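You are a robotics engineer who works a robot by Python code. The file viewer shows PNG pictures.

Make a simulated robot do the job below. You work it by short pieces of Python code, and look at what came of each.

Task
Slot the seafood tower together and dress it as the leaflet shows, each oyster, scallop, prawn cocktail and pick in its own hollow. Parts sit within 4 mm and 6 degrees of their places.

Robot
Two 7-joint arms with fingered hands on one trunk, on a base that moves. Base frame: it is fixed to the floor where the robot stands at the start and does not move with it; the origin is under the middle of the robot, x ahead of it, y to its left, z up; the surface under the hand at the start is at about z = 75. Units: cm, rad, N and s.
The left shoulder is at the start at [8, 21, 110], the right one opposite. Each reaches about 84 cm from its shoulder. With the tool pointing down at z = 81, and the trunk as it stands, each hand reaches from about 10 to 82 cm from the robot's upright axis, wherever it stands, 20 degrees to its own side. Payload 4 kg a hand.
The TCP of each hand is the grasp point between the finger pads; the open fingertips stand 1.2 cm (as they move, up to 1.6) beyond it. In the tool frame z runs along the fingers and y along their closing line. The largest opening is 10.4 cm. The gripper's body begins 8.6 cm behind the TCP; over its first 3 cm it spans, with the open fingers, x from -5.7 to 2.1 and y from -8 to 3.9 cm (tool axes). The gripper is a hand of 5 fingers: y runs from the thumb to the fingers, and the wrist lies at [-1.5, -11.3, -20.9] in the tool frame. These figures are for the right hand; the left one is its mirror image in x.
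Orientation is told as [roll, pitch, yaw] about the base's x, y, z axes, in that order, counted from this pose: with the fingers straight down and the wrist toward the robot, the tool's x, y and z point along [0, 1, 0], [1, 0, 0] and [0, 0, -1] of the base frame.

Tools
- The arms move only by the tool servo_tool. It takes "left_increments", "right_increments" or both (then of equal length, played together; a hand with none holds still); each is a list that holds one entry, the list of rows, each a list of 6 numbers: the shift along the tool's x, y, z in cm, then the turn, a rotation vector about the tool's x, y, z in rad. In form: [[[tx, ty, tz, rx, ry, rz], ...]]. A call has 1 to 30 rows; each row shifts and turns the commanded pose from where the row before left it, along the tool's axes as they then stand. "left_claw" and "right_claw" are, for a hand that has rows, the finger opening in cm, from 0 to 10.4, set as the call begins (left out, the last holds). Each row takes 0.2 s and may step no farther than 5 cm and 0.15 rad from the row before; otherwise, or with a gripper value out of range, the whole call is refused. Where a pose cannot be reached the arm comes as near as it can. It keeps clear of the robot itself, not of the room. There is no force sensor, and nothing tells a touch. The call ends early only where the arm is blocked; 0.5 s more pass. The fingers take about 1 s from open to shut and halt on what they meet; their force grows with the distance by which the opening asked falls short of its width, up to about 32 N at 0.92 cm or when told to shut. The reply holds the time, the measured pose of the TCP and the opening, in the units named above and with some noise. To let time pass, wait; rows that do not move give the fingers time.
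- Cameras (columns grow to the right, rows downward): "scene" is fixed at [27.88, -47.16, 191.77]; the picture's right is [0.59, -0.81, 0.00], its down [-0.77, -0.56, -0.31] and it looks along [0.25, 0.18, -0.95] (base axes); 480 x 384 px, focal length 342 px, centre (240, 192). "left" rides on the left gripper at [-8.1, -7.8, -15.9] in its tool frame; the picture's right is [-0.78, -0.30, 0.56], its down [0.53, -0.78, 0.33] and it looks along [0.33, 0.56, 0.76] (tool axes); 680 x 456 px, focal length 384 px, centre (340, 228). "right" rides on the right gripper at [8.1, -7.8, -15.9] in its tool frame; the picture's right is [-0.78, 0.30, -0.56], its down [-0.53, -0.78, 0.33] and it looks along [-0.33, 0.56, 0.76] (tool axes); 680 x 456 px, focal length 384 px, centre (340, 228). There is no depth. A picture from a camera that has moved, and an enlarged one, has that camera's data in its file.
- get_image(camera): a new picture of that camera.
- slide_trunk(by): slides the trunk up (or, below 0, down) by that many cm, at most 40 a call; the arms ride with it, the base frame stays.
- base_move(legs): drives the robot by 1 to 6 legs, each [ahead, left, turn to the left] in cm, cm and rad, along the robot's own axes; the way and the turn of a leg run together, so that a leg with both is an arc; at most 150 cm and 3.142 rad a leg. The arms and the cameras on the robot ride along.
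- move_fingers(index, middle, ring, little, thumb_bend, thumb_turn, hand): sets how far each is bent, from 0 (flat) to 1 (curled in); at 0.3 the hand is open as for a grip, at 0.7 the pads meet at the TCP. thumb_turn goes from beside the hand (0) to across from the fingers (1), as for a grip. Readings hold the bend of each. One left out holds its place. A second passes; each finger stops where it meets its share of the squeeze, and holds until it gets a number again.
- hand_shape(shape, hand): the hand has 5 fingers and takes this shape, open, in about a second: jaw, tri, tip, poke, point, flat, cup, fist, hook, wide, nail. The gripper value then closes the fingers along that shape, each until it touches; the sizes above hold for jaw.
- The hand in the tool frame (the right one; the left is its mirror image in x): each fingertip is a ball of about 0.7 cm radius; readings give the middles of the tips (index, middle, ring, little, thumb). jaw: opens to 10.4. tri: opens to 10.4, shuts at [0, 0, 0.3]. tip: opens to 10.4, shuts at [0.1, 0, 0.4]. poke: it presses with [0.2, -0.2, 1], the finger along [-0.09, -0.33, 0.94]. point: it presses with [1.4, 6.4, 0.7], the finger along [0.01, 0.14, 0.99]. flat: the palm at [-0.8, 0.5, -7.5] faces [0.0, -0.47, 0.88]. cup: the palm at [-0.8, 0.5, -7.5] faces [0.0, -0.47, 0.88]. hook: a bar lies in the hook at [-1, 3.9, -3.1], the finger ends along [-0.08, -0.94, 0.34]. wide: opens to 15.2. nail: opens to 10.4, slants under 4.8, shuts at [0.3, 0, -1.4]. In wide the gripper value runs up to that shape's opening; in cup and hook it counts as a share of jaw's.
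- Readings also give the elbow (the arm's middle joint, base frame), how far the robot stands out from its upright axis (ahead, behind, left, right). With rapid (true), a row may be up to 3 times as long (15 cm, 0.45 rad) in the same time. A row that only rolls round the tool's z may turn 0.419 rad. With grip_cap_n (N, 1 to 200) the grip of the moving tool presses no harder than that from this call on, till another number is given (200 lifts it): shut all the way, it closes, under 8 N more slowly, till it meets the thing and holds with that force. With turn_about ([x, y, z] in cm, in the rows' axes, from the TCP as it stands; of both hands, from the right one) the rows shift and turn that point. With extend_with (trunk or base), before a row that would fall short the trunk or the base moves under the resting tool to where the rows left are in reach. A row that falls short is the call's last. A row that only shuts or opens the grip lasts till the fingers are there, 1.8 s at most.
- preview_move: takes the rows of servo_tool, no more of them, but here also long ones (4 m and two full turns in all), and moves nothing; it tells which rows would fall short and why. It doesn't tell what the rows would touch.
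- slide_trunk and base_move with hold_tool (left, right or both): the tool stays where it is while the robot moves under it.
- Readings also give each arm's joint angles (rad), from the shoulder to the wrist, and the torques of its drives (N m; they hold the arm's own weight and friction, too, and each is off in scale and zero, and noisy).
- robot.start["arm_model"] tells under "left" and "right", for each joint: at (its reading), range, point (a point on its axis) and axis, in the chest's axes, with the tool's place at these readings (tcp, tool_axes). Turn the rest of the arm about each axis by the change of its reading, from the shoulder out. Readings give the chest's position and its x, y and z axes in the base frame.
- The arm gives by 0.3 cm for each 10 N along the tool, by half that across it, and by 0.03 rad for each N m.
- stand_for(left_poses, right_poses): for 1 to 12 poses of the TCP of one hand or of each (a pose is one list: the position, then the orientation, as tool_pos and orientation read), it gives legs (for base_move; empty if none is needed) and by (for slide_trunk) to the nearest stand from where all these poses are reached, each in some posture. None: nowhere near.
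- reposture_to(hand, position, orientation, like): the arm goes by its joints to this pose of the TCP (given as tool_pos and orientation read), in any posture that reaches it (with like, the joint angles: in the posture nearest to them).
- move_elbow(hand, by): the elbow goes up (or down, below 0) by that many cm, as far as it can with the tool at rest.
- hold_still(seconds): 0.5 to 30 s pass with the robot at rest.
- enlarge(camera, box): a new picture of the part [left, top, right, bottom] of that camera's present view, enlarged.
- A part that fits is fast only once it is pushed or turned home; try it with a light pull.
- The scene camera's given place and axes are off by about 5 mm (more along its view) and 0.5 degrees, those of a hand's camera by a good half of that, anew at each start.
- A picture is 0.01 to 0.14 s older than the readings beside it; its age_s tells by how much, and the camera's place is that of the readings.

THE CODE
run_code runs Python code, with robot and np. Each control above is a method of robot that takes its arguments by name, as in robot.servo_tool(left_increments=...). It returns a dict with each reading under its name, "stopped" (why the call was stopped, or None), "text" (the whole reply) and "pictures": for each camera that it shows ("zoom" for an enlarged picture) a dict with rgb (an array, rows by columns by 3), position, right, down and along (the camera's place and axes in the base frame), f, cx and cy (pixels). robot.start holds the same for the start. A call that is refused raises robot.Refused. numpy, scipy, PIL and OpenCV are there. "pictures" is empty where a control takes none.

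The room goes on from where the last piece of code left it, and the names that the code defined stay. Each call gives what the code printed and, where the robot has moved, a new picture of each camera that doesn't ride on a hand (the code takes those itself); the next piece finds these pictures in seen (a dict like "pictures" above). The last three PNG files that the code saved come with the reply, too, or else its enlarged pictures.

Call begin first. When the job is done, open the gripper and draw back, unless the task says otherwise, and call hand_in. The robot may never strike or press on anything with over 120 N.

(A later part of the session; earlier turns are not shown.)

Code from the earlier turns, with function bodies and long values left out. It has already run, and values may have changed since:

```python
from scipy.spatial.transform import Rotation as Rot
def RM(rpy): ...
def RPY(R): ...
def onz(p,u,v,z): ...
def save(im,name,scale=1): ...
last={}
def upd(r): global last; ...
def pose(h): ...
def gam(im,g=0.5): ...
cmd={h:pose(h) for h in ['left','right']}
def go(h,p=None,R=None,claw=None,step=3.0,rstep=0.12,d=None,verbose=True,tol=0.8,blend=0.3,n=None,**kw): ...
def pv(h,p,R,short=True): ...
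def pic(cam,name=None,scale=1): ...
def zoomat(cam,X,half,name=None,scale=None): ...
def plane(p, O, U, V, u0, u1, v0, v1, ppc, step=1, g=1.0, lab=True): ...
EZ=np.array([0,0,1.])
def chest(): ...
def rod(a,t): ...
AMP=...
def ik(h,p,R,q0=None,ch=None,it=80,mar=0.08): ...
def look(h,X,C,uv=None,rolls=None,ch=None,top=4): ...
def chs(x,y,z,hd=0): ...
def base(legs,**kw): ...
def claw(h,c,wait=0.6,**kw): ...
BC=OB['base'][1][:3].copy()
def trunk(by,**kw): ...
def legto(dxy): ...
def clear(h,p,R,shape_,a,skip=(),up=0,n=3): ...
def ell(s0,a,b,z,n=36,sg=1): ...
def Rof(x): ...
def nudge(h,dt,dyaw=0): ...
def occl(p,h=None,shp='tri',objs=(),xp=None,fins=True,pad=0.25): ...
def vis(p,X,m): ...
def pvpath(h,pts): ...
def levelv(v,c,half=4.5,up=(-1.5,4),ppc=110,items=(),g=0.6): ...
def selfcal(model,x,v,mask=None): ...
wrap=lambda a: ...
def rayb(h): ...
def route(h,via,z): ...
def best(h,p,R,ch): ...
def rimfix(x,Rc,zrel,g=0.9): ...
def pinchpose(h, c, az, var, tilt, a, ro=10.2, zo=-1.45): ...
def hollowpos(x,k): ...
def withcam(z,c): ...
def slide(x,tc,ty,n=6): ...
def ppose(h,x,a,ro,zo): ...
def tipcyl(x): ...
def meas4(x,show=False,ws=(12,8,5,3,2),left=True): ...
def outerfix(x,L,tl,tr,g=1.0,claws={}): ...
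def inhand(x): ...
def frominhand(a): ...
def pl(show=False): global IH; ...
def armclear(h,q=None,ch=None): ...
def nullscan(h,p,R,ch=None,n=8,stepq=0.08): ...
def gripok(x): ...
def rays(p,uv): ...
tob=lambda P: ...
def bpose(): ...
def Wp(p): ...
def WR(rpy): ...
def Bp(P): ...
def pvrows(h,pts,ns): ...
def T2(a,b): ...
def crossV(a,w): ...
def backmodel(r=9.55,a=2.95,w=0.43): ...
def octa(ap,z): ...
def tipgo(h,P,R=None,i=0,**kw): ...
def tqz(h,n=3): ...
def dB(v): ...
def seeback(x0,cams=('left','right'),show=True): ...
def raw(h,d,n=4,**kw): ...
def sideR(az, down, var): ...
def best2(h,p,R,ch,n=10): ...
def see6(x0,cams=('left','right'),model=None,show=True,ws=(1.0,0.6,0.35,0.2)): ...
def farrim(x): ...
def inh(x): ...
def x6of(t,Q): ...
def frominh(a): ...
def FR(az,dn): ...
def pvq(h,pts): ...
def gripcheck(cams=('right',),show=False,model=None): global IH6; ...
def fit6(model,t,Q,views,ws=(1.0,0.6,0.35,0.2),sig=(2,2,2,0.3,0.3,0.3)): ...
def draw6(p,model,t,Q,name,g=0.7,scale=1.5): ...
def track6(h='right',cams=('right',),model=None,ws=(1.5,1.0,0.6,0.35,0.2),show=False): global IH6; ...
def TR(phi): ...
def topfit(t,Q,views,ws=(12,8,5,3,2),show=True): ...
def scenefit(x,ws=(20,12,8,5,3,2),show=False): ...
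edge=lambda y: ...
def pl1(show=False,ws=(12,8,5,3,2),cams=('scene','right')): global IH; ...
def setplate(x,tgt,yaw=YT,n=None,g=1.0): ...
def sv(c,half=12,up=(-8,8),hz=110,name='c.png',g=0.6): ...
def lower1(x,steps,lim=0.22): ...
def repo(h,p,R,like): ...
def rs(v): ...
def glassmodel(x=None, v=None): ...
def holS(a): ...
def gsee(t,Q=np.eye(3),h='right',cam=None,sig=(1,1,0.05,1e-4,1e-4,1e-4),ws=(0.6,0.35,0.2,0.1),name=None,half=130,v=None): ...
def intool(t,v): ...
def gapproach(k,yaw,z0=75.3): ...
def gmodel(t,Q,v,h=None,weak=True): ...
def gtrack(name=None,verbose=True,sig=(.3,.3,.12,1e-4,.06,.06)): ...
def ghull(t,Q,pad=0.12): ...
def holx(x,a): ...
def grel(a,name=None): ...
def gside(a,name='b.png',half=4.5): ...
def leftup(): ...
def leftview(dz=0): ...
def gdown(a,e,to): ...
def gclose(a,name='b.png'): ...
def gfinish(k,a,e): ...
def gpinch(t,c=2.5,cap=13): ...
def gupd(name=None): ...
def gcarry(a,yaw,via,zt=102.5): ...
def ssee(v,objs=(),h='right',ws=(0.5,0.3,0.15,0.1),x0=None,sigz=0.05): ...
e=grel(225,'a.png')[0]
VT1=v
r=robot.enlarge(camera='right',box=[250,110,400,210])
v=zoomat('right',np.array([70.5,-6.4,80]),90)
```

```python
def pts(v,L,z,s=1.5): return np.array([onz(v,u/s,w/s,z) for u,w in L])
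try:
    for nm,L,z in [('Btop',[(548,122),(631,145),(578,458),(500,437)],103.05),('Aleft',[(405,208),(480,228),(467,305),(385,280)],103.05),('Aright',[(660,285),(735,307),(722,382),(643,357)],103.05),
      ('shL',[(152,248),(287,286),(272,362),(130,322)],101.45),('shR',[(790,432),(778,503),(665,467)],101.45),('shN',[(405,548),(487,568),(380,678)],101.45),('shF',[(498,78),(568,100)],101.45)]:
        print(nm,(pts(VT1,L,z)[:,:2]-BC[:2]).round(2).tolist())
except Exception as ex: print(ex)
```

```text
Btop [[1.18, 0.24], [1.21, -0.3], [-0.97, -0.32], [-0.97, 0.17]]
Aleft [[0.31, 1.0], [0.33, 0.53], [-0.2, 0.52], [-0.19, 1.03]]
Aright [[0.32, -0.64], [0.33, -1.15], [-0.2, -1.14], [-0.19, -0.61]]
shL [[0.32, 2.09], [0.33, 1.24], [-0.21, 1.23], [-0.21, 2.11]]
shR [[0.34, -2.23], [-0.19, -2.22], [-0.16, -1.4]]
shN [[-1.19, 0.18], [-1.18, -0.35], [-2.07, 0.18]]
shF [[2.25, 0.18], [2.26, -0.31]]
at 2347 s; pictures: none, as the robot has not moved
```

```python
print(AMP['right'][5])
Y=lambda y:RM([0,0,np.radians(y)])
for bx,by in [(-5,-22.3),(1,-16.5),(1,-8),(5,-8),(1,0)]:
    print('base',bx,by)
    for nm,p,yaw,cz in [('cap',(41.7,4,78.3),40,118),('capup',(41.7,4,110),40,146),('tower',(50.1,-16.5,108),45,146),('towerhi',(50.1,-16.5,118),45,146),('towerhi',(50.1,-16.5,118),-45,146),('towerhi',(50.1,-16.5,118),0,146),('P1',(70.6,-0.4,82.5),45,115),('P4',(70.2,-12.4,82.5),45,115),('P4',(70.2,-12.4,82.5),0,115)]:
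        r=ik('right',np.array(p,float),Y(yaw),last['right_joint angles'],chs(bx,by,cz),it=120)
        print('  ',nm,yaw,round(r[1],3),round(r[2],2),r[0].round(2),r[3][3].round(0))
```

```text
[[-1.87  1.87]
 [-1.15  2.16]
 [-2.57  2.57]
 [ 0.03  2.57]
 [-2.86  2.86]
 [-2.01  2.01]
 [-3.    3.  ]]
base -5 -22.3
   cap 40 0.0 0.47 [-0.5   0.97 -1.07  0.85  0.43 -0.95  0.66] [ 25. -33. 100.]
   capup 40 0.0 0.52 [-0.47  1.01 -1.08  0.93  0.47 -1.04  0.66] [ 26. -33. 129.]
   tower 45 0.0 0.49 [ 0.19  0.87 -1.17  1.21  0.73 -0.97  0.09] [ 25. -49. 126.]
   towerhi 45 0.0 0.57 [ 0.22  1.1  -1.21  1.35  0.89 -1.14  0.21] [ 28. -51. 132.]
   towerhi -45 0.0 0.8 [-0.26  1.58 -1.89  0.97  1.18 -1.6   2.06] [ 32. -37. 147.]
   towerhi 0 0.0 0.69 [ 0.07  1.33 -1.53  1.35  0.7  -1.38  1.34] [ 32. -47. 139.]
   P1 45 1.325 0.94 [-0.64  1.6  -0.56  0.11  1.06 -0.59 -0.71] [ 28. -26. 114.]
   P4 45 0.812 0.94 [-0.43  1.49 -0.62  0.11  1.11 -0.72 -0.78] [ 31. -32. 111.]
   P4 0 0.743 0.94 [-0.56  1.46 -0.77  0.11  0.44 -0.71  0.61] [ 29. -28. 110.]
base 1 -16.5
   cap 40 0.0 0.56 [-0.26  0.77 -1.18  1.3   0.28 -1.13  0.75] [ 29. -34.  96.]
   capup 40 0.0 0.6 [-0.24  0.86 -1.22  1.37  0.36 -1.21  0.78] [ 31. -34. 126.]
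   tower 45 0.0 0.54 [ 0.51  0.69 -1.3   1.55  0.64 -1.08  0.06] [ 24. -48. 123.]
   towerhi 45 0.0 0.59 [ 0.51  1.06 -1.37  1.69  0.9  -1.18  0.3 ] [ 31. -52. 131.]
   towerhi -45 0.0 0.81 [-0.06  1.67 -1.95  1.41  1.23 -1.62  2.29] [ 39. -37. 150.]
   towerhi 0 0.0 0.71 [ 0.3   1.4  -1.69  1.72  0.74 -1.42  1.52] [ 37. -48. 141.]
   P1 45 0.492 0.94 [-0.51  1.42 -0.7   0.11  1.03 -0.73 -0.52] [ 35. -24. 109.]
   P4 45 0.0 0.69 [-0.11  1.22 -0.88  0.43  1.07 -0.91 -0.44] [ 37. -36. 104.]
   P4 0 0.0 0.57 [-0.2   1.18 -0.93  0.58  0.4  -1.06  0.78] [ 36. -33. 103.]
base 1 -8
   cap 40 0.0 0.58 [ 0.1   0.58 -1.26  1.57  0.23 -1.17  0.56] [ 25. -32.  93.]
   capup 40 0.0 0.62 [ 0.11  0.72 -1.32  1.64  0.34 -1.25  0.64] [ 28. -33. 123.]
   tower 45 0.0 0.55 [ 0.82  0.66 -1.36  1.62  0.77 -1.11 -0.19] [ 20. -43. 122.]
   towerhi 45 0.0 0.58 [ 0.79  1.04 -1.4   1.76  1.02 -1.17  0.08] [ 26. -49. 131.]
   towerhi -45 0.0 0.8 [ 0.23  1.67 -1.93  1.64  1.13 -1.6   2.25] [ 38. -37. 150.]
   towerhi 0 0.0 0.69 [ 0.61  1.32 -1.67  1.87  0.68 -1.38  1.34] [ 32. -47. 139.]
   P1 45 0.0 0.85 [-0.26  1.29 -0.82  0.22  1.08 -0.86 -0.49] [ 37. -23. 106.]
   P4 45 0.0 0.54 [ 0.12  1.17 -0.93  0.61  1.14 -0.98 -0.51] [ 36. -34. 102.]
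   P4 0 0.0 0.55 [ 0.06  1.1  -0.99  0.82  0.45 -1.1   0.69] [ 35. -32. 101.]
base 5 -8
   cap 40 0.0 0.62 [ 0.11  0.47 -1.28  1.67  0.12 -1.24  0.57] [ 26. -32.  91.]
   capup 40 0.0 0.66 [ 0.12  0.65 -1.38  1.74  0.24 -1.32  0.7 ] [ 30. -33. 122.]
   tower 45 0.0 0.58 [ 0.98  0.55 -1.45  1.77  0.68 -1.17 -0.19] [ 20. -43. 120.]
   towerhi 45 0.0 0.59 [ 0.89  1.03 -1.47  1.92  0.98 -1.19  0.16] [ 28. -50. 130.]
   towerhi -45 0.0 0.77 [-1.44  0.87  1.23  1.77 -1.31 -1.46  0.66] [ 14.  -6. 126.]
   towerhi 0 0.0 0.7 [ 0.63  1.37 -1.74  2.01  0.67 -1.41  1.47] [ 36. -48. 140.]
   P1 45 0.0 0.51 [-0.09  1.16 -0.97  0.66  0.98 -0.94 -0.21] [ 40. -28. 102.]
   P4 45 0.0 0.51 [ 0.26  1.09 -1.05  0.91  1.08 -1.02 -0.34] [ 38. -37. 100.]
   P4 0 0.0 0.6 [ 0.16  1.03 -1.08  1.07  0.43 -1.2   0.79] [ 38. -35.  99.]
base 1 0
   cap 40 0.0 0.59 [ 0.51  0.38 -1.36  1.75  0.24 -1.19  0.24] [ 17. -28.  90.]
   capup 40 0.0 0.63 [ 0.49  0.57 -1.42  1.83  0.34 -1.27  0.4 ] [ 22. -30. 121.]
   tower 45 0.0 0.57 [ 1.05  0.68 -1.37  1.62  0.94 -1.14 -0.43] [ 17. -38. 123.]
   towerhi 45 0.0 0.59 [ 1.02  1.04 -1.39  1.76  1.17 -1.18 -0.17] [ 21. -44. 131.]
   towerhi -45 0.0 0.66 [-1.23  0.99  1.36  1.78 -1.26 -1.26  0.38] [ 16.   3. 129.]
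   towerhi 0 0.0 0.66 [ 0.91  1.21 -1.61  1.93  0.66 -1.32  1.06] [ 25. -44. 135.]
   P1 45 0.0 0.63 [-0.    1.2  -0.9   0.51  1.11 -0.95 -0.49] [ 36. -22. 103.]
   P4 45 0.0 0.52 [ 0.28  1.15 -0.95  0.65  1.21 -1.04 -0.65] [ 34. -30. 102.]
   P4 0 0.0 0.54 [ 0.27  1.06 -1.02  0.94  0.52 -1.09  0.56] [ 33. -29. 100.]
at 2347 s; pictures: none, as the robot has not moved
```

```python
print(pv('right',[33,-15,108],Y(30)))
go('right',[33,-15,108],Y(30))
x,y,hd=last['robot x, y, heading']; base(legto([4-x,-9-y]))
print(pose('right')[0],pose('left')[0],last['stands out'])
go('right',[41.7,4,108],Y(40),claw=8.0)
print(last['right_joint angles'],last['right_elbow'])
for dz in (0,-10,-20,-30):
    c,C=chest(); print(dz,armclear('right',ch=(c+[0,0,dz],C)), clear('right',pose('right')[0]+[0,0,dz],pose('right')[1],'tri',4.7))
```

```text
True
right at [ 32.94 -14.98 107.85] err [-0.06  0.02 -0.15] rerr [-0.16  0.04 -0.03] open 5.19
base [3.96, -9.55, 0.005] [4.49, -9.03, 145.48]
[ 42.29  -1.77 107.84] [ 43.04  32.84 131.49] [45.0, 27.0, 55.5, 34.1]
right at [ 41.66   4.32 108.17] err [-0.04  0.32  0.17] rerr [-0.17  0.38 -0.07] open 8.06
[0.065, 0.726, -1.417, 1.66, 0.284, -1.267, 0.782] [31.42, -33.85, 122.86]
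0 [(22.3, 'fins'), (24.0, 'C2'), (25.8, 'C4')] [(16.19, 'C4'), (18.84, 'small'), (19.24, 'fins')]
-10 [(15.1, 'fins'), (15.3, 'C2'), (16.8, 'C4')] [(11.82, 'C4'), (12.38, 'small'), (14.88, 'C1')]
-20 [(8.0, 'C2'), (8.9, 'C4'), (9.9, 'fins')] [(7.42, 'cap'), (7.95, 'C4'), (8.19, 'big')]
-30 [(4.6, 'C4'), (5.1, 'C2'), (7.2, 'O2')] [(0.87, 'cap'), (1.77, 'table'), (3.48, 'big')]
at 2352 s; pictures: scene
```

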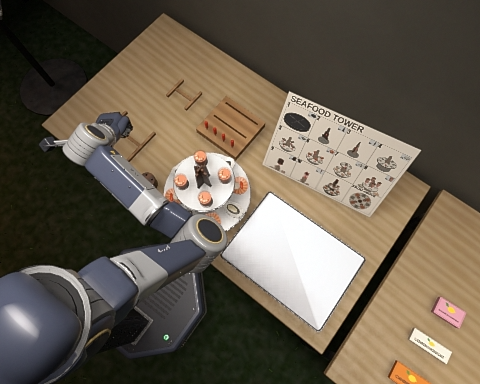

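```python
go('right',[41.7,4,98],Y(40)); print(armclear('right'),last['right_elbow'],last['right_joint angles'])
trunk(-11); upd(robot.hold_still(seconds=0.5)); print(armclear('right'),pose('right')[0],pose('left')[0])
CP=np.array([41.7,4.0,75.0])
v=zoomat('right',CP+[0,0,3],110); save(gam(v['rgb'],0.55),'a.png',1.5); VC1=v
```

```text
right at [41.67  3.8  97.82] err [-0.03 -0.2  -0.18] rerr [ 0.15 -0.18 -0.06] open 8.08
[(17.9, 'fins'), (19.1, 'C4'), (20.2, 'C2')] [27.77, -34.63, 120.19] [0.12, 0.571, -1.529, 1.426, 0.122, -0.97, 0.798]
[(9.9, 'C4'), (11.3, 'C2'), (11.6, 'fins')] [41.85  3.73 86.94] [ 42.78  32.64 120.59]
at 2356 s; pictures: scene, a.png
```

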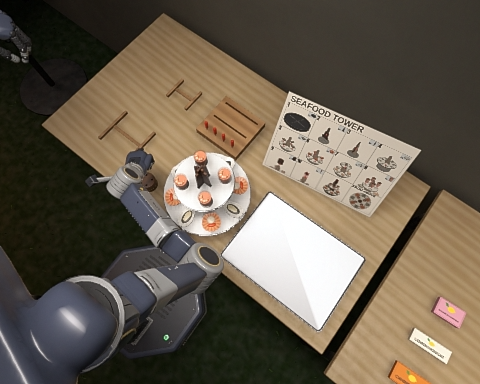

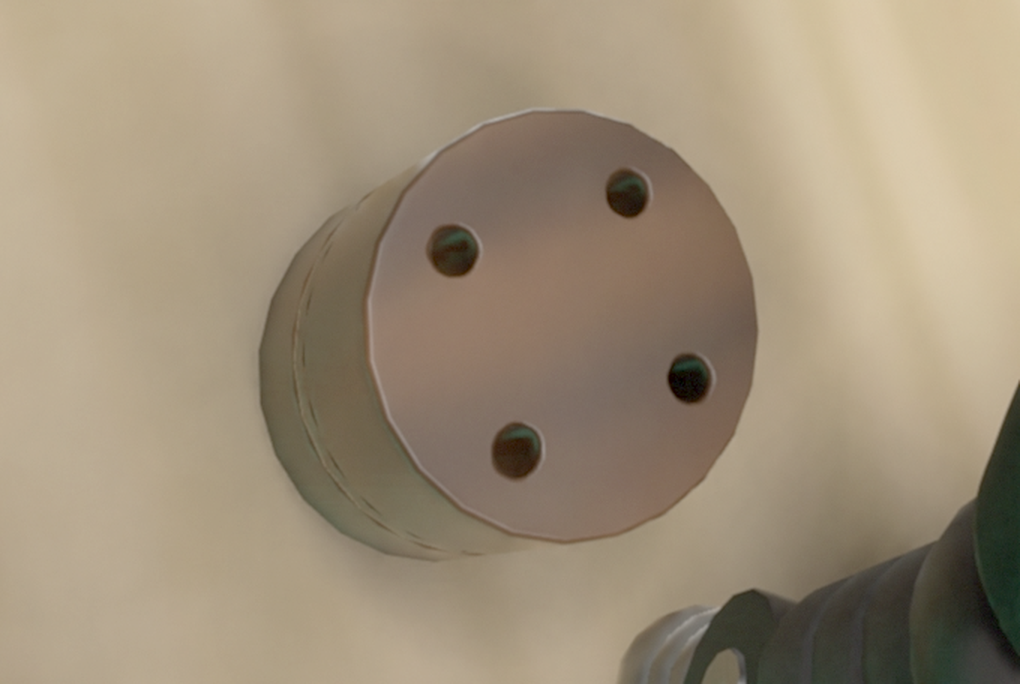

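```python
cp=dict(r=2.87,h=4.8,rh=1.9,a=0.33)
def cmodel(t,Q,v,h=None,bottom=True,top=True):
    d=Q.T@(v['position']-t); az=np.arctan2(d[1],d[0]); M=[]
    def arc(r,z,lo,hi,sg,c,n=72):
        X,N=ell(0,r,r,z,n,sg); cs=np.cos(np.arctan2(X[:,1],X[:,0])-az); k=(cs>=lo)&(cs<=hi); M.append((X[k],N[k],c))
    lim=cp['r']/np.hypot(d[0],d[1])
    if top: arc(cp['r'],cp['h'],-1,lim-0.1,-1,'g')
    if bottom: arc(cp['r'],0,lim+0.1,1,-1,'g')
    for k in range(4):
        X,N=ell(0,cp['a'],cp['a'],cp['h'],14,-1); a=np.radians(45+90*k); M.append((X+[cp['rh']*np.cos(a),cp['rh']*np.sin(a),0],N,'g'))
    if h:
        m=occl(v,h,last[h+'_shape'],fins=False,pad=-0.3); M=[(X[k],N[k],c) for X,N,c in M for k in [vis(v,X@Q.T+t,m)]]
    return [m for m in M if len(m[0])]
def csee(t,Q,v=None,h='right',sig=(1,1,.03,.2,1e-4,1e-4),ws=(0.5,0.3,0.15,0.1),name=None,half=150,**kw):
    v=v or zoomat('right',t+Q[:,2]*2.5,half)
    t,Q=fit6(cmodel(t,Q,v,h,**kw),t,Q,[v],ws,sig)
    if name: draw6(v,cmodel(t,Q,v,h,**kw),t,Q,name,g=0.6)
    return t,Q,v
H4=pts(VC1,[(454,250),(628,192),(690,378),(517,450)],79.8); print(H4,H4.mean(0),np.linalg.norm(H4-H4.mean(0),axis=1),np.degrees(np.arctan2(*(H4-H4.mean(0))[:,[1,0]].T)))
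t,Q,v=csee(np.r_[H4.mean(0)[:2],75.0],rod(EZ,np.radians(-4.7)),VC1,name='a.png'); print(t,np.degrees(x6of(t,Q)[3:]))
for (X,N,c) in selfcal(cmodel(t,Q,v),x6of(t,Q),v): 
    print(len(X),X.mean(0).round(2),np.hypot(X[:,0],X[:,1]).mean().round(3),np.linalg.norm(X-X.mean(0),axis=1).mean().round(3))
```

```text
[[40.64  5.49 79.8 ]
 [43.35  5.28 79.8 ]
 [43.13  2.55 79.8 ]
 [40.42  2.78 79.8 ]] [41.89  4.02 79.8 ] [1.92 1.93 1.93 1.93] [ 130.46   40.47  -49.66 -139.68]
[41.86  4.01 75.02] [-4.52 -0.    0.  ]
40 [ 1.62 -0.    4.8 ] 2.877 2.261
28 [-2.21  0.01  0.  ] 2.876 1.69
14 [1.35 1.35 4.8 ] 1.929 0.348
14 [-1.35  1.36  4.8 ] 1.933 0.355
14 [-1.35 -1.35  4.8 ] 1.927 0.355
14 [ 1.35 -1.35  4.8 ] 1.925 0.346
at 2356 s; pictures: a.png
```

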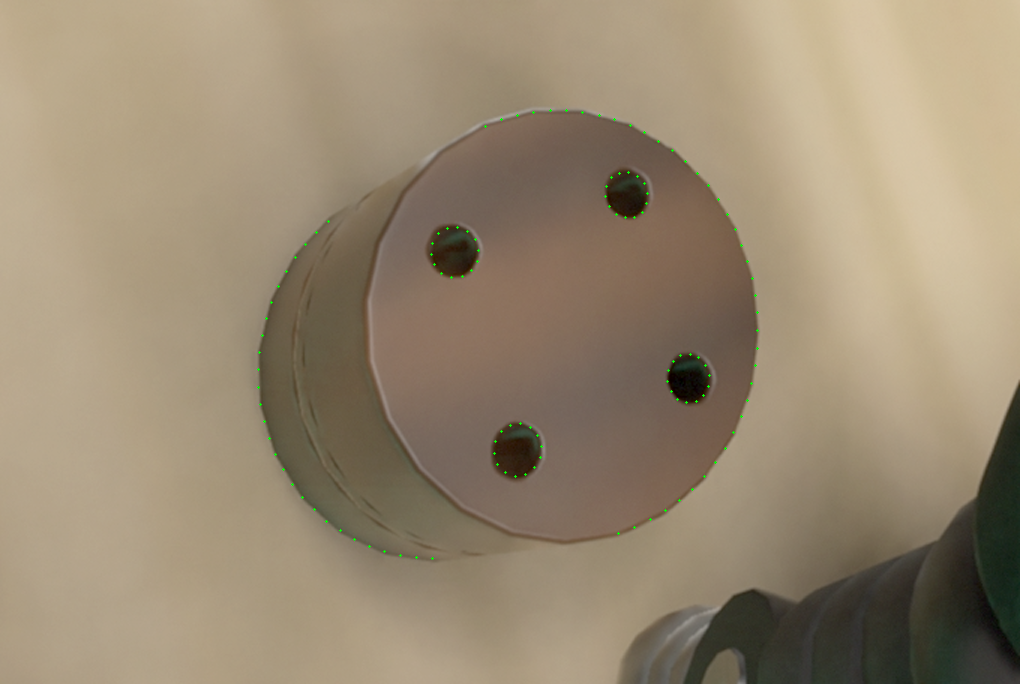

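```python
cp.update(r=2.88,rh=1.93,a=0.35)
CTL=np.array([0,0.05,3.3])
e=intool(t,v)-CTL; print(e)
nudge('right',[e[0],e[1],e[2]-4.5]); upd(robot.hold_still(seconds=0.5))
t,Q,v=csee(t,Q); e=intool(t,v)-CTL; print(t,e,armclear('right'))
if np.abs(e[:2]).max()>0.12: nudge('right',[e[0]*.8,e[1]*.8,0])
trunk(-e[2]); upd(robot.hold_still(seconds=0.5))
t,Q,v=csee(t,Q,name='a.png'); e=intool(t,v)-CTL; print(t,e,armclear('right'),np.degrees(x6of(t,Q)[3:]),pose('right')[0],RPY(pose('right')[1]))
```

```text
[0.2  0.09 8.62]
right at [41.68  4.02 82.84] err [ 0.05 -0.14  0.01] rerr [ 0.03 -0.04 -0.05] open 8.08
[41.75  4.   74.97] [-0.07 -0.02  4.59] [(7.8, 'C4'), (10.3, 'C2'), (11.0, 'fins')]
[41.9   4.07 74.95] [-0.07  0.01  0.03] [(5.8, 'C4'), (8.0, 'C2'), (10.4, 'fins')] [-4.68 -0.   -0.  ] [41.8   4.08 78.28] [ 0.  -0.   0.7]
at 2359 s; pictures: scene, a.png
```

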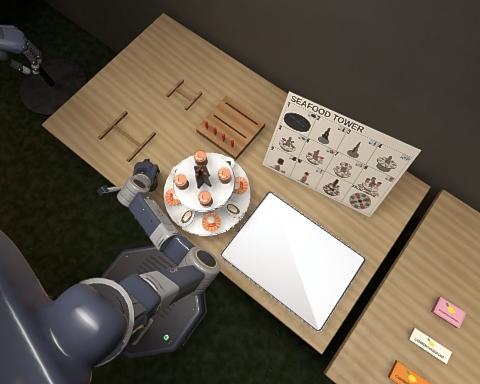

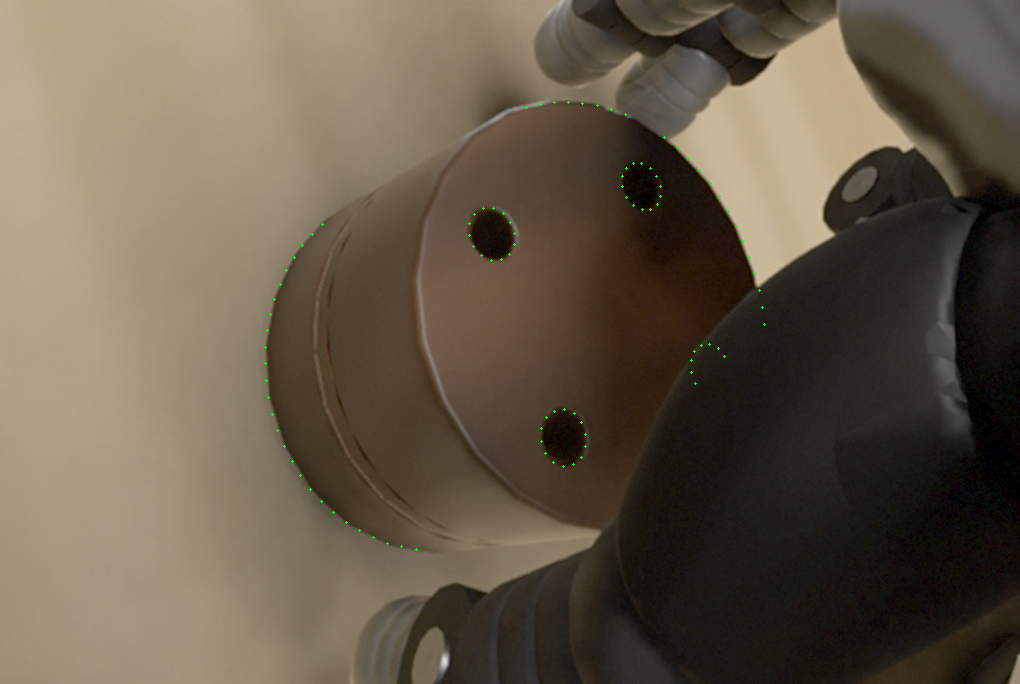

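```python
CH={}
def ctrack(name=None,sig=(.3,.3,.3,.05,.06,.06),verbose=True,keep=True,**kw):
    p,R=pose('right'); v=zoomat('right',p+R@[0,0,1.0],150); p,R=v['tcp']
    t,Q,v=csee(p+R@CH['o'],R@CH['R'],v,sig=sig,ws=(0.4,0.2,0.1),name=name,**kw)
    if keep: CH['o']=R.T@(t-p); CH['R']=R.T@Q
    if verbose: print('  cap',t,'yaw,rx,ry',np.degrees(x6of(t,Q)[3:]).round(1),'in tool',R.T@(t-p),'open',last['right_opening'],[last['right_fingertips'][i] for i in (0,1,4)])
    return t,Q,v
CH['o']=intool(t,v); CH['R']=v['tcp'][1].T@Q
claw('right',6.6,wait=0.5); claw('right',4.2,wait=1.5,grip_cap_n=16)
ctrack(); trunk(1.2); upd(robot.hold_still(seconds=0.5)); ctrack(); upd(robot.hold_still(seconds=2)); t,Q,v=ctrack('a.png')
```

```text
right open 6.68 [0.44, 0.44, 0.95, 0.96, 0.45, 0.99] [[0.93, 4.09, 0.5], [-0.89, 3.94, 0.38], [-2.52, -0.72, -5.54], [-3.66, -0.76, -6.16], [0.0, -4.03, 0.34]]
right open 5.0 [0.51, 0.51, 1.0, 1.0, 0.51, 1.0] [[0.93, 3.1, 0.43], [-0.88, 3.17, 0.38], [-2.51, -0.46, -6.51], [-3.72, -0.58, -6.95], [0.0, -3.4, 0.33]]
  cap [41.8   4.09 74.89] yaw,rx,ry [-4.5  0.3  0.1] in tool [-0.07  0.16  3.35] open 5.0 [[0.93, 3.1, 0.43], [-0.88, 3.17, 0.38], [0.0, -3.4, 0.33]]
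  cap [41.87  4.07 76.1 ] yaw,rx,ry [-4.4  1.   0.6] in tool [-0.01  0.15  3.34] open 5.0 [[0.93, 3.1, 0.43], [-0.88, 3.17, 0.38], [0.0, -3.4, 0.33]]
  cap [41.86  4.08 76.1 ] yaw,rx,ry [-4.5  1.1  0.6] in tool [-0.01  0.15  3.34] open 5.0 [[0.93, 3.1, 0.43], [-0.88, 3.17, 0.38], [0.0, -3.4, 0.33]]
at 2366 s; pictures: scene, a.png
```

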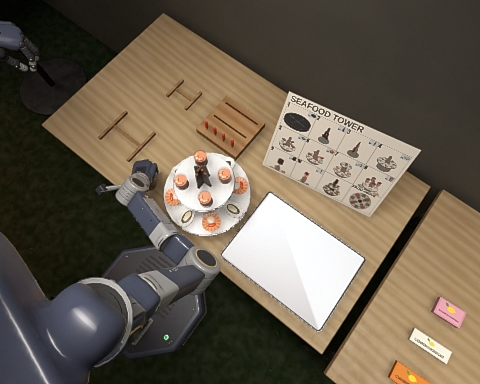

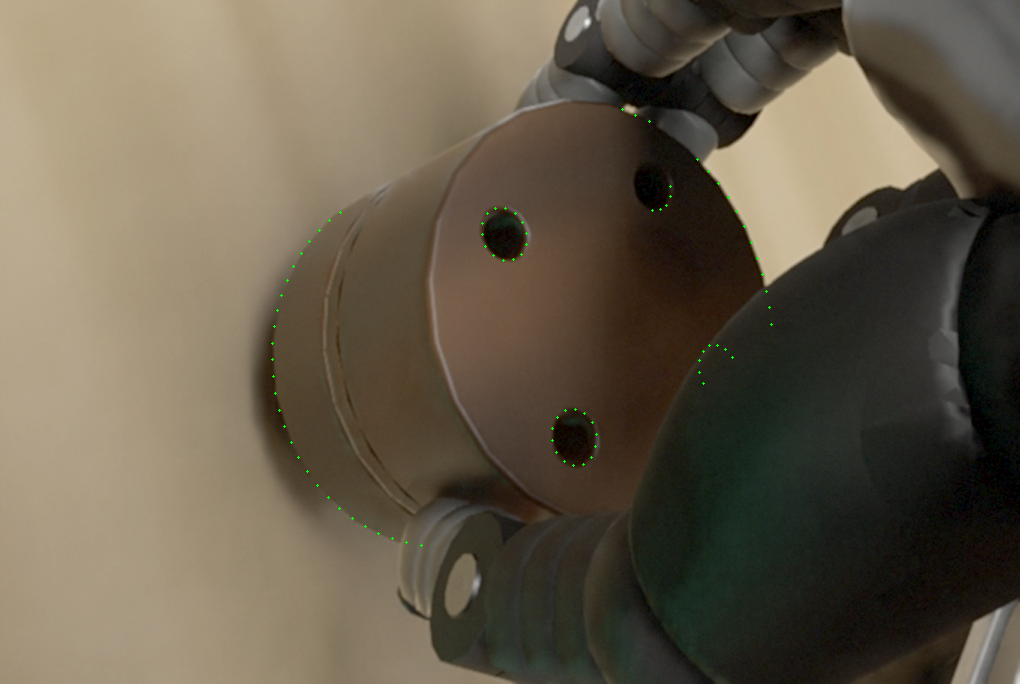

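```python
trunk(6); ctrack(); trunk(7); trunk(6); ctrack(); print(last['chest position'],last['trunk travel left (down, up)'])
go('right',[41.9,4,109],Y(45),step=1.5); ctrack('a.png')
print(last['left_joint angles'],pose('left')[0])
for C in [(48,28,96),(52,18,98),(52,14,103)]:
    print(C); L=look('left',[46,-6,105.5],np.array(C,float))
```

```text
cap [41.77  4.11 81.97] yaw,rx,ry [-5.6  1.1  0.4] in tool [0.03 0.18 3.37] open 5.0 [[0.93, 3.1, 0.43], [-0.88, 3.17, 0.38], [0.11, -3.42, 0.36]]
resync left [-0.07 -0.07 -3.36]
resync right [ 0.03 -0.03 -3.61]
  cap [41.83  4.24 91.45] yaw,rx,ry [-4.7  1.3  0.5] in tool [-0.03  0.19  3.38] open 4.93 [[0.93, 3.1, 0.43], [-0.88, 3.17, 0.38], [-0.08, -3.47, 0.3]]
[4.28, -9.25, 146.43] [-84.0, 0.0]
right at [ 41.95   3.95 109.29] err [ 0.05 -0.05  0.29] rerr [-0.04 -0.04  0.15] open 4.93
  cap [ 42.11   4.06 105.92] yaw,rx,ry [0.6 1.  0.6] in tool [-0.03  0.19  3.37] open 4.93 [[0.93, 3.1, 0.43], [-0.88, 3.17, 0.38], [-0.08, -3.47, 0.3]]
[1.573, 1.22, -0.925, 1.691, 1.634, -1.689, -0.557] [ 42.95  32.76 132.78]
(48, 28, 96)
(52, 18, 98)
(52, 14, 103)
0.96 tcp [ 39.33   0.1  107.22] rpy [ 3.1   0.88 -1.91] q [ 0.85  0.6  -1.56  0.63  2.29 -1.79  0.86] elb [ 21.76  25.71 121.66] wr [ 44.89  22.84 102.66]
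0.96 tcp [ 39.02  -0.01 105.57] rpy [-2.88  0.86 -1.65] q [ 0.73  0.58 -1.47  0.49  2.28 -1.81  0.59] elb [ 22.96  24.08 121.29] wr [ 44.92  22.6  100.81]
0.97 tcp [ 39.95   0.11 108.78] rpy [ 2.8   0.84 -2.17] q [ 0.92  0.62 -1.61  0.73  2.3  -1.78  1.12] elb [ 21.14  26.85 122.09] wr [ 45.21  22.97 104.49]
0.98 tcp [ 40.86   0.02 110.19] rpy [ 2.54  0.76 -2.38] q [ 0.95  0.64 -1.62  0.8   2.32 -1.78  1.38] elb [ 21.02  27.59 122.52] wr [ 45.88  22.99 106.24]
at 2372 s; pictures: scene, a.png
```

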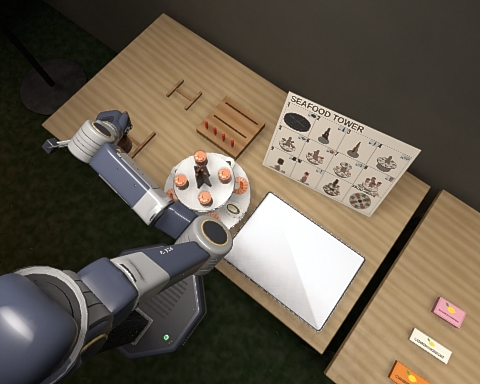

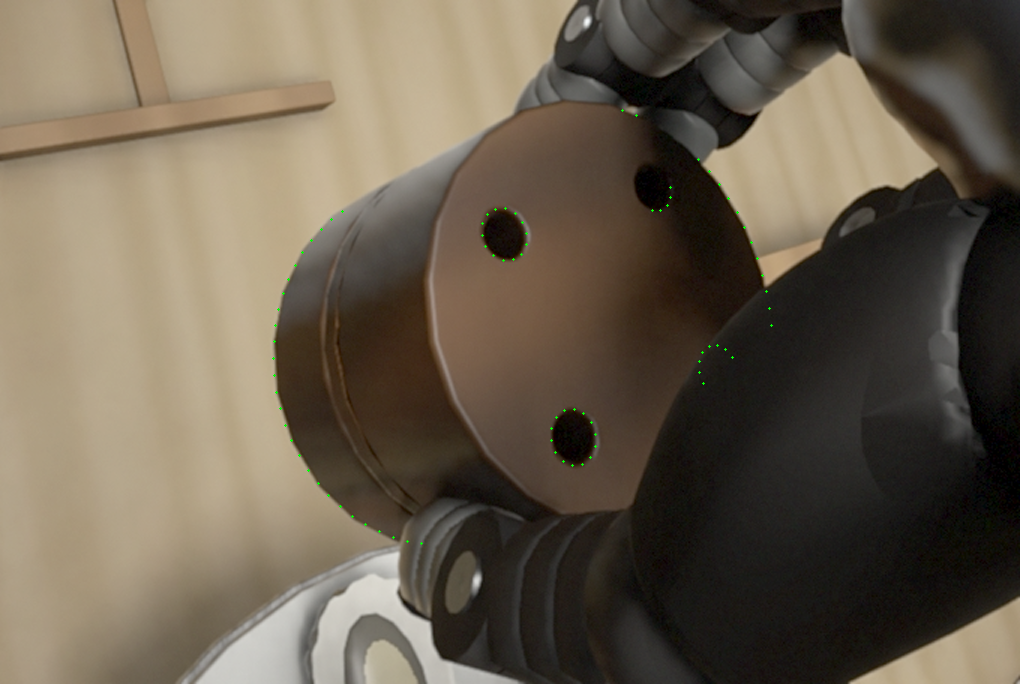

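```python
for cz in (134,138):
  ch=chs(4.1,-9.25,cz)
  r=ik('right',np.array([50.1,-16.5,114]),Y(45),last['right_joint angles'],ch,it=100); print(cz,r[0],r[1],r[2],r[3][3])
  r=ik('right',np.array([50.1,-16.5,119]),Y(45),last['right_joint angles'],ch,it=100); print(cz,r[0],r[1],r[2],r[3][3])
  for C in [(50,22,100),(52,15,104),(52,12,108)]:
    print(C); L=look('left',[50.1,-16.5,104.5],np.array(C,float),uv=(480,200),ch=ch,top=3)
```

```text
134 [ 0.79  1.35 -1.38  1.91  1.23 -1.21  0.31] 9.802534517966266e-16 0.6014466967026554 [ 31.29 -52.08 127.07]
134 [ 0.77  1.48 -1.28  1.89  1.38 -1.26  0.33] 1.2326107785110175e-15 0.6288918635280438 [ 32.24 -52.12 130.92]
(50, 22, 100)
0.85 tcp [43.4   4.02 97.85] rpy [-2.25  0.69 -0.8 ] q [ 1.2   0.47 -1.38  0.9   2.09 -1.6   0.43] elb [ 15.04  25.04 107.1 ] wr [42.04 27.53 94.1 ]
0.85 tcp [44.37  3.88 96.62] rpy [-2.09  0.55 -0.68] q [ 1.05  0.47 -1.23  0.77  2.1  -1.62  0.18] elb [ 17.01  24.2  106.99] wr [43.23 27.36 92.63]
0.85 tcp [42.69  4.18 99.24] rpy [-2.46  0.82 -0.97] q [ 1.33  0.49 -1.5   1.01  2.09 -1.59  0.67] elb [ 13.5   25.96 107.44] wr [41.16 27.72 95.77]
(52, 15, 104)
0.78 tcp [45.87 -2.35 98.26] rpy [-1.92  0.53 -0.66] q [ 0.91  0.43 -1.12  0.94  1.96 -1.48  0.23] elb [ 17.96  22.32 106.41] wr [46.35 21.43 96.55]
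0.79 tcp [44.77 -2.26 99.39] rpy [-2.06  0.69 -0.74] q [ 1.06  0.42 -1.26  1.06  1.94 -1.48  0.48] elb [ 16.21  23.06 106.37] wr [45.02 21.53 97.89]
0.79 tcp [47.16 -2.44 97.37] rpy [-1.8   0.36 -0.6 ] q [ 0.75  0.46 -0.97  0.82  1.98 -1.5  -0.02] elb [ 20.    21.56 106.64] wr [47.93 21.32 95.5 ]
(52, 12, 108)
0.73 tcp [47.25 -4.33 98.94] rpy [-1.66  0.41 -0.56] q [ 0.85  0.46 -1.09  1.05  1.85 -1.39  0.14] elb [ 18.94  22.35 106.64] wr [ 48.2   19.45 100.33]
0.74 tcp [45.93 -4.35 99.8 ] rpy [-1.77  0.58 -0.58] q [ 0.98  0.43 -1.21  1.15  1.82 -1.38  0.38] elb [ 17.16  22.86 106.45] wr [ 46.59  19.43 101.35]
0.74 tcp [48.71 -4.36 98.36] rpy [-1.56  0.23 -0.55] q [ 0.72  0.49 -0.96  0.94  1.89 -1.4  -0.1 ] elb [ 20.9   21.76 106.99] wr [49.97 19.42 99.66]
138 [ 0.8   1.2  -1.43  1.9   1.1  -1.19  0.26] 8.752251013530917e-16 0.59195565465883 [ 30.06 -51.51 127.12]
138 [ 0.78  1.38 -1.36  1.91  1.26 -1.22  0.31] 1.300702400685166e-15 0.605541270995033 [ 31.52 -52.14 131.94]
(50, 22, 100)
0.86 tcp [42.69  4.18 99.24] rpy [-2.46  0.82 -0.97] q [ 1.18  0.48 -1.41  0.8   2.1  -1.62  0.53] elb [ 15.49  25.17 111.21] wr [41.16 27.72 95.77]
0.87 tcp [43.4   4.02 97.85] rpy [-2.25  0.69 -0.8 ] q [ 1.02  0.48 -1.25  0.67  2.1  -1.64  0.27] elb [ 17.44  24.14 111.05] wr [42.04 27.53 94.1 ]
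0.87 tcp [ 42.28   4.36 100.75] rpy [-2.74  0.91 -1.21] q [ 1.29  0.5  -1.53  0.92  2.11 -1.61  0.78] elb [ 14.09  26.2  111.61] wr [40.64 27.93 97.58]
(52, 15, 104)
0.79 tcp [44.77 -2.26 99.39] rpy [-2.06  0.69 -0.74] q [ 0.92  0.42 -1.17  0.87  1.95 -1.49  0.34] elb [ 17.63  22.22 110.3 ] wr [45.02 21.53 97.89]
0.8 tcp [ 43.93  -2.19 100.71] rpy [-2.25  0.83 -0.87] q [ 1.07  0.42 -1.31  0.99  1.93 -1.49  0.59] elb [ 15.97  23.06 110.34] wr [43.97 21.62 99.48]
0.8 tcp [45.87 -2.35 98.26] rpy [-1.92  0.53 -0.66] q [ 0.75  0.45 -1.    0.73  1.97 -1.51  0.08] elb [ 19.71  21.33 110.48] wr [46.35 21.43 96.55]
(52, 12, 108)
0.73 tcp [45.93 -4.35 99.8 ] rpy [-1.77  0.58 -0.58] q [ 0.89  0.42 -1.13  0.99  1.83 -1.39  0.25] elb [ 17.99  21.95 110.28] wr [ 46.59  19.43 101.35]
0.74 tcp [47.25 -4.33 98.94] rpy [-1.66  0.41 -0.56] q [ 0.74  0.45 -1.    0.87  1.87 -1.4  -0.01] elb [ 19.99  21.36 110.57] wr [ 48.2   19.45 100.33]
0.74 tcp [ 44.81  -4.41 100.9 ] rpy [-1.9   0.75 -0.64] q [ 1.03  0.4  -1.26  1.1   1.79 -1.39  0.5 ] elb [ 16.26  22.44 110.14] wr [ 45.22  19.37 102.66]
at 2372 s; pictures: none, as the robot has not moved
```

```python
go('right',[43,2,116],Y(45),step=1.5); trunk(-9.4); go('right',[44,1,116],Y(45),step=1.5); ctrack()
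go('right',[53,-5,116],Y(45),step=1.5); ctrack(); print(last['chest position'],pose('left')[0],last['right_elbow'])
LP=np.array([43.4,4.0,97.9]); LR=RM([-2.25,0.69,-0.8])
mid=Rot.from_rotvec(0.6*Rot.from_matrix(LR@cmd['left'][1].T).as_rotvec()).as_matrix()@cmd['left'][1]
path=[(np.array([44,20,104.]),mid),(LP,LR)]
print(pvpath('left',path))
for p_,R_ in path: print(clear('left',p_,R_,'tri',1.0,skip=('cap',)))
```

```text
right at [ 42.88   1.77 116.06] err [-0.12 -0.23  0.06] rerr [-0.08 -0.    0.03] open 4.93
right at [ 43.96   0.9  116.09] err [-0.04 -0.1   0.09] rerr [-0.16 -0.08  0.03] open 4.89
  cap [ 44.19   0.94 112.71] yaw,rx,ry [ 0.8 -0.   0.4] in tool [-0.12  0.19  3.38] open 4.89 [[0.75, 3.2, 0.38], [-0.88, 3.17, 0.38], [-0.08, -3.39, 0.29]]
right at [ 52.82  -4.84 116.03] err [-0.18  0.16  0.03] rerr [-0.16 -0.08  0.03] open 4.89
  cap [ 53.03  -4.79 112.65] yaw,rx,ry [ 0.7 -0.   0.3] in tool [-0.1   0.18  3.38] open 4.89 [[0.75, 3.2, 0.38], [-0.88, 3.17, 0.38], [-0.05, -3.39, 0.3]]
[4.4, -9.13, 137.19] [ 42.85  32.54 123.25] [36.82, -38.92, 122.01]
every row is in reach
left fingertips at the last pose, as now bent (base frame): [[44.4, 3.0, 98.0], [43.0, 2.8, 96.9], [42.5, 8.6, 94.1], [41.7, 9.1, 93.2], [42.6, 4.2, 98.7]]
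True
[(24.65, 'table'), (27.64, 'small'), (28.12, 'O4')]
[(10.13, 'small'), (11.52, 'O4'), (11.73, 'C4')]
at 2380 s; pictures: scene, 3750_zoom.png, 3753_zoom.png
```

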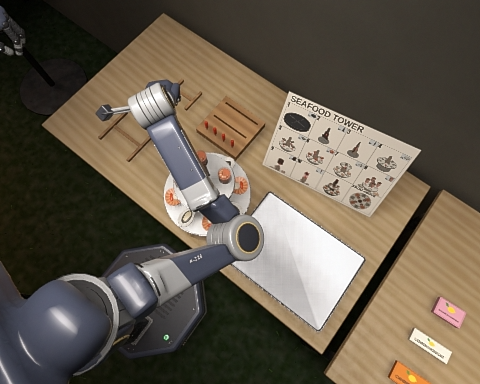

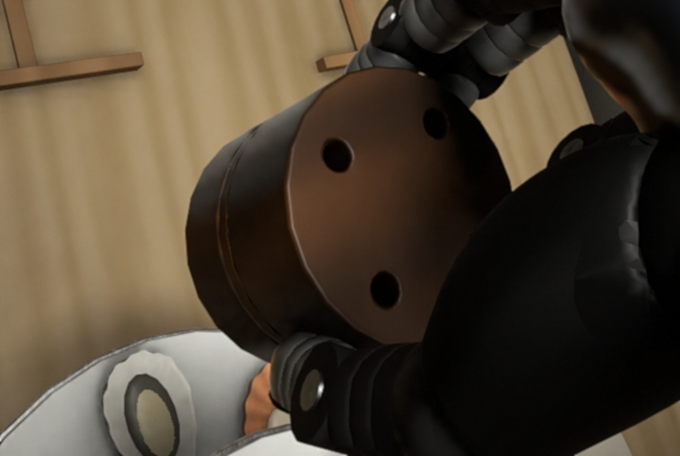

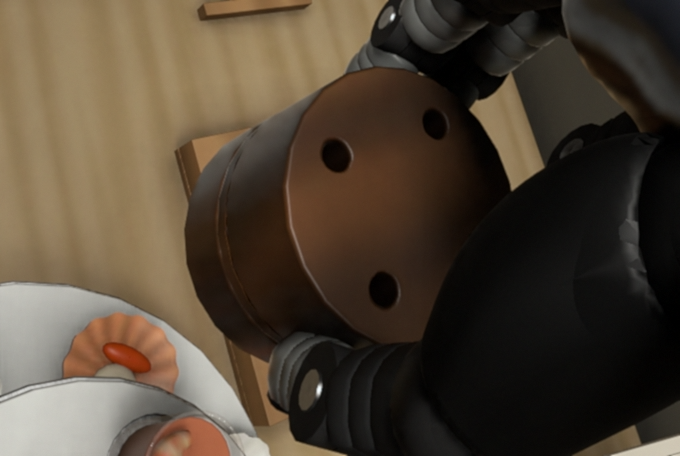

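```python
for p_,R_ in path: go('left',p_,R_)
upd(robot.hold_still(seconds=0.5))
t,Q,v=ctrack()
vl=pic('left'); save(gam(vl['rgb'],0.6),'a.png',1.5)
vl=zoomat('left',t,60); save(gam(vl['rgb'],0.4),'b.png',1.5)
save(plane(vl,t,Q[:,0],Q[:,1],-4,4,-4,4,100,1,0.4),'c.png')
```

```text
left at [ 43.71  19.86 104.  ] err [-0.29 -0.14  0.  ] rerr [ 0.05  0.07 -0.1 ] open 0.47
left at [43.3   3.94 97.92] err [-0.1  -0.06  0.02] rerr [ 0.1   0.22 -0.1 ] open 0.47
  cap [ 52.95  -4.92 112.56] yaw,rx,ry [ 0.9 -0.8 -0.1] in tool [-0.15  0.16  3.39] open 4.86 [[0.89, 3.23, 0.42], [-0.88, 3.17, 0.38], [-0.1, -3.41, 0.27]]
at 2386 s; pictures: scene, a.png, b.png, c.png
```

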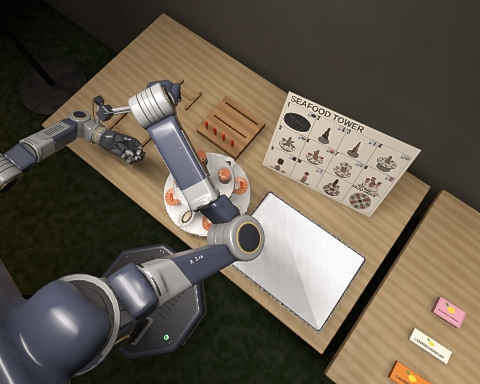

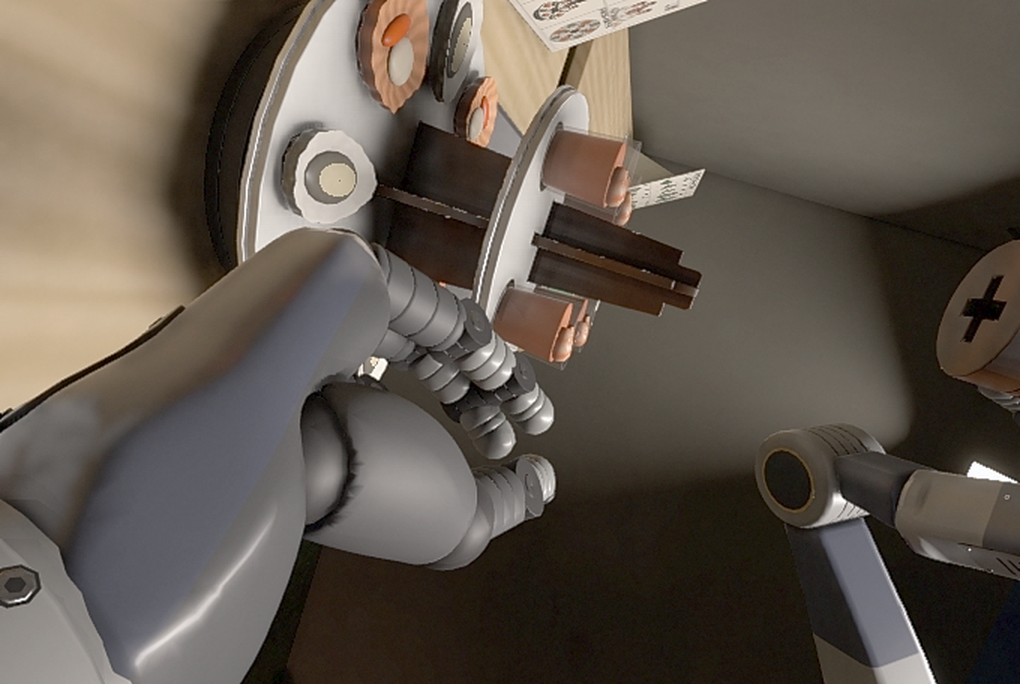

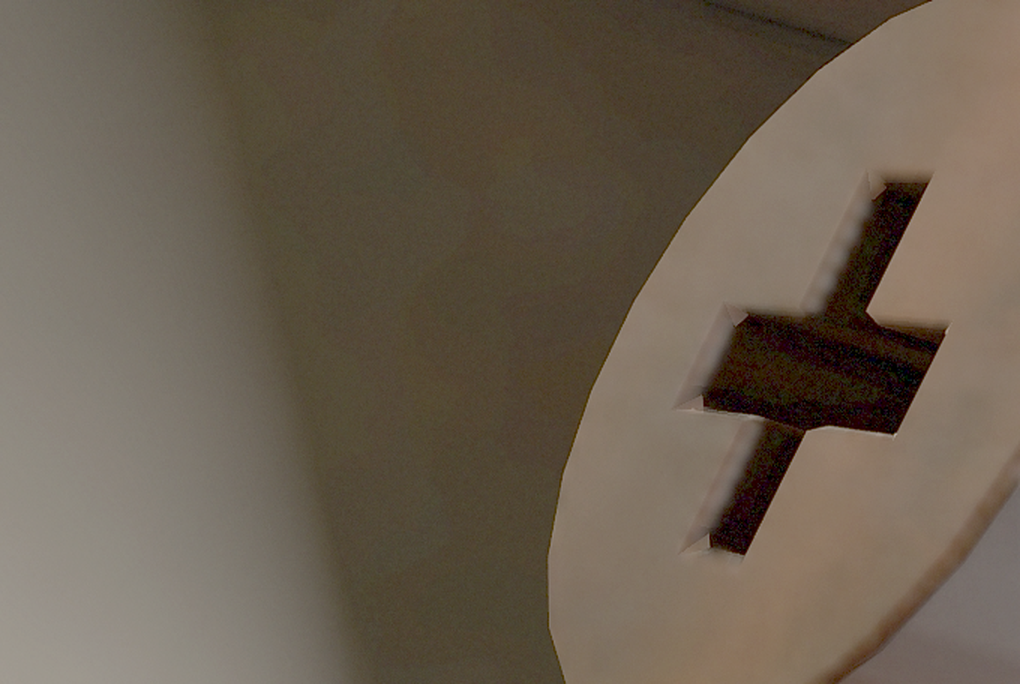

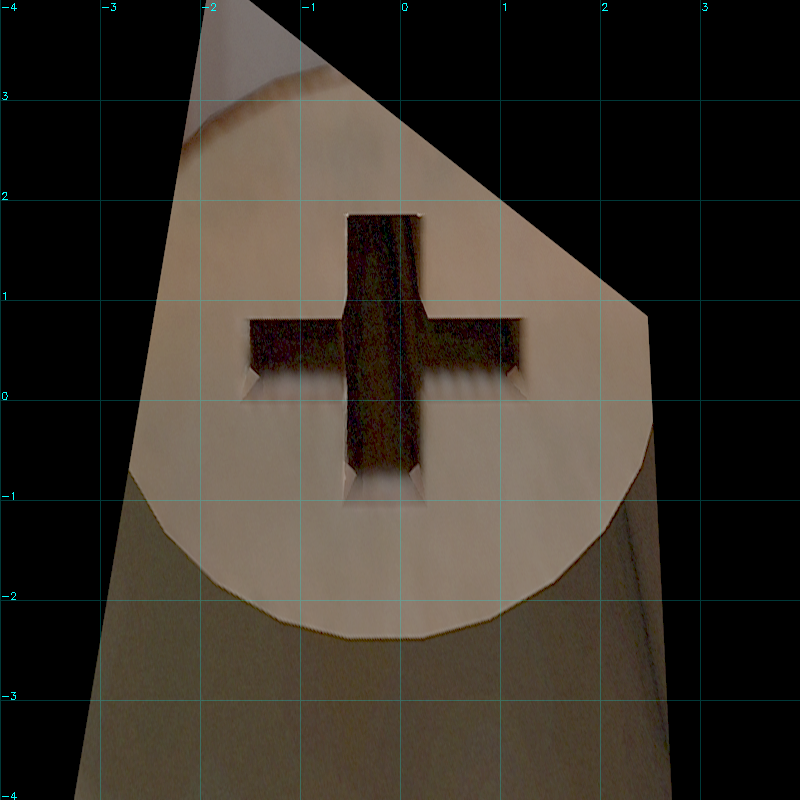

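```python
TT=np.array([50.15,-16.52,103.05])
p,R=pose('right'); Rd=rod(EZ,np.radians(0.8))@CH['R'].T
print(RPY(Rd),np.degrees(RPY(Rd)))
Rd=Y(45)
pd=TT+[0,0,3]-Rd@CH['o']
go('right',[pd[0],pd[1],114],Rd,step=1.5); go('right',pd,Rd,step=1.0); upd(robot.hold_still(seconds=0.5))
t,Q,v=ctrack()
vr=zoomat('right',TT-[0,0,2],150); save(gam(vr['rgb'],0.5),'a.png',1.5)
vl=zoomat('left',TT+[0,0,2],90); save(levelv(vl,TT,5,(-4,7),90,g=0.4),'b.png')
```

```text
[ 0.01 -0.01  0.78] [ 0.58 -0.45 44.93]
right at [ 49.87 -16.56 114.13] err [-0.06 -0.04  0.13] rerr [ 0.04 -0.12  0.03] open 4.86
right at [ 49.81 -16.45 109.61] err [-0.12  0.07  0.17] rerr [-0.04 -0.04 -0.02] open 4.85
  cap [ 50.   -16.45 106.28] yaw,rx,ry [ 0.8 -1.   0.1] in tool [-0.13  0.14  3.36] open 4.83 [[0.89, 3.23, 0.42], [-0.88, 3.17, 0.38], [0.09, -3.44, 0.34]]
at 2390 s; pictures: scene, a.png, b.png
```

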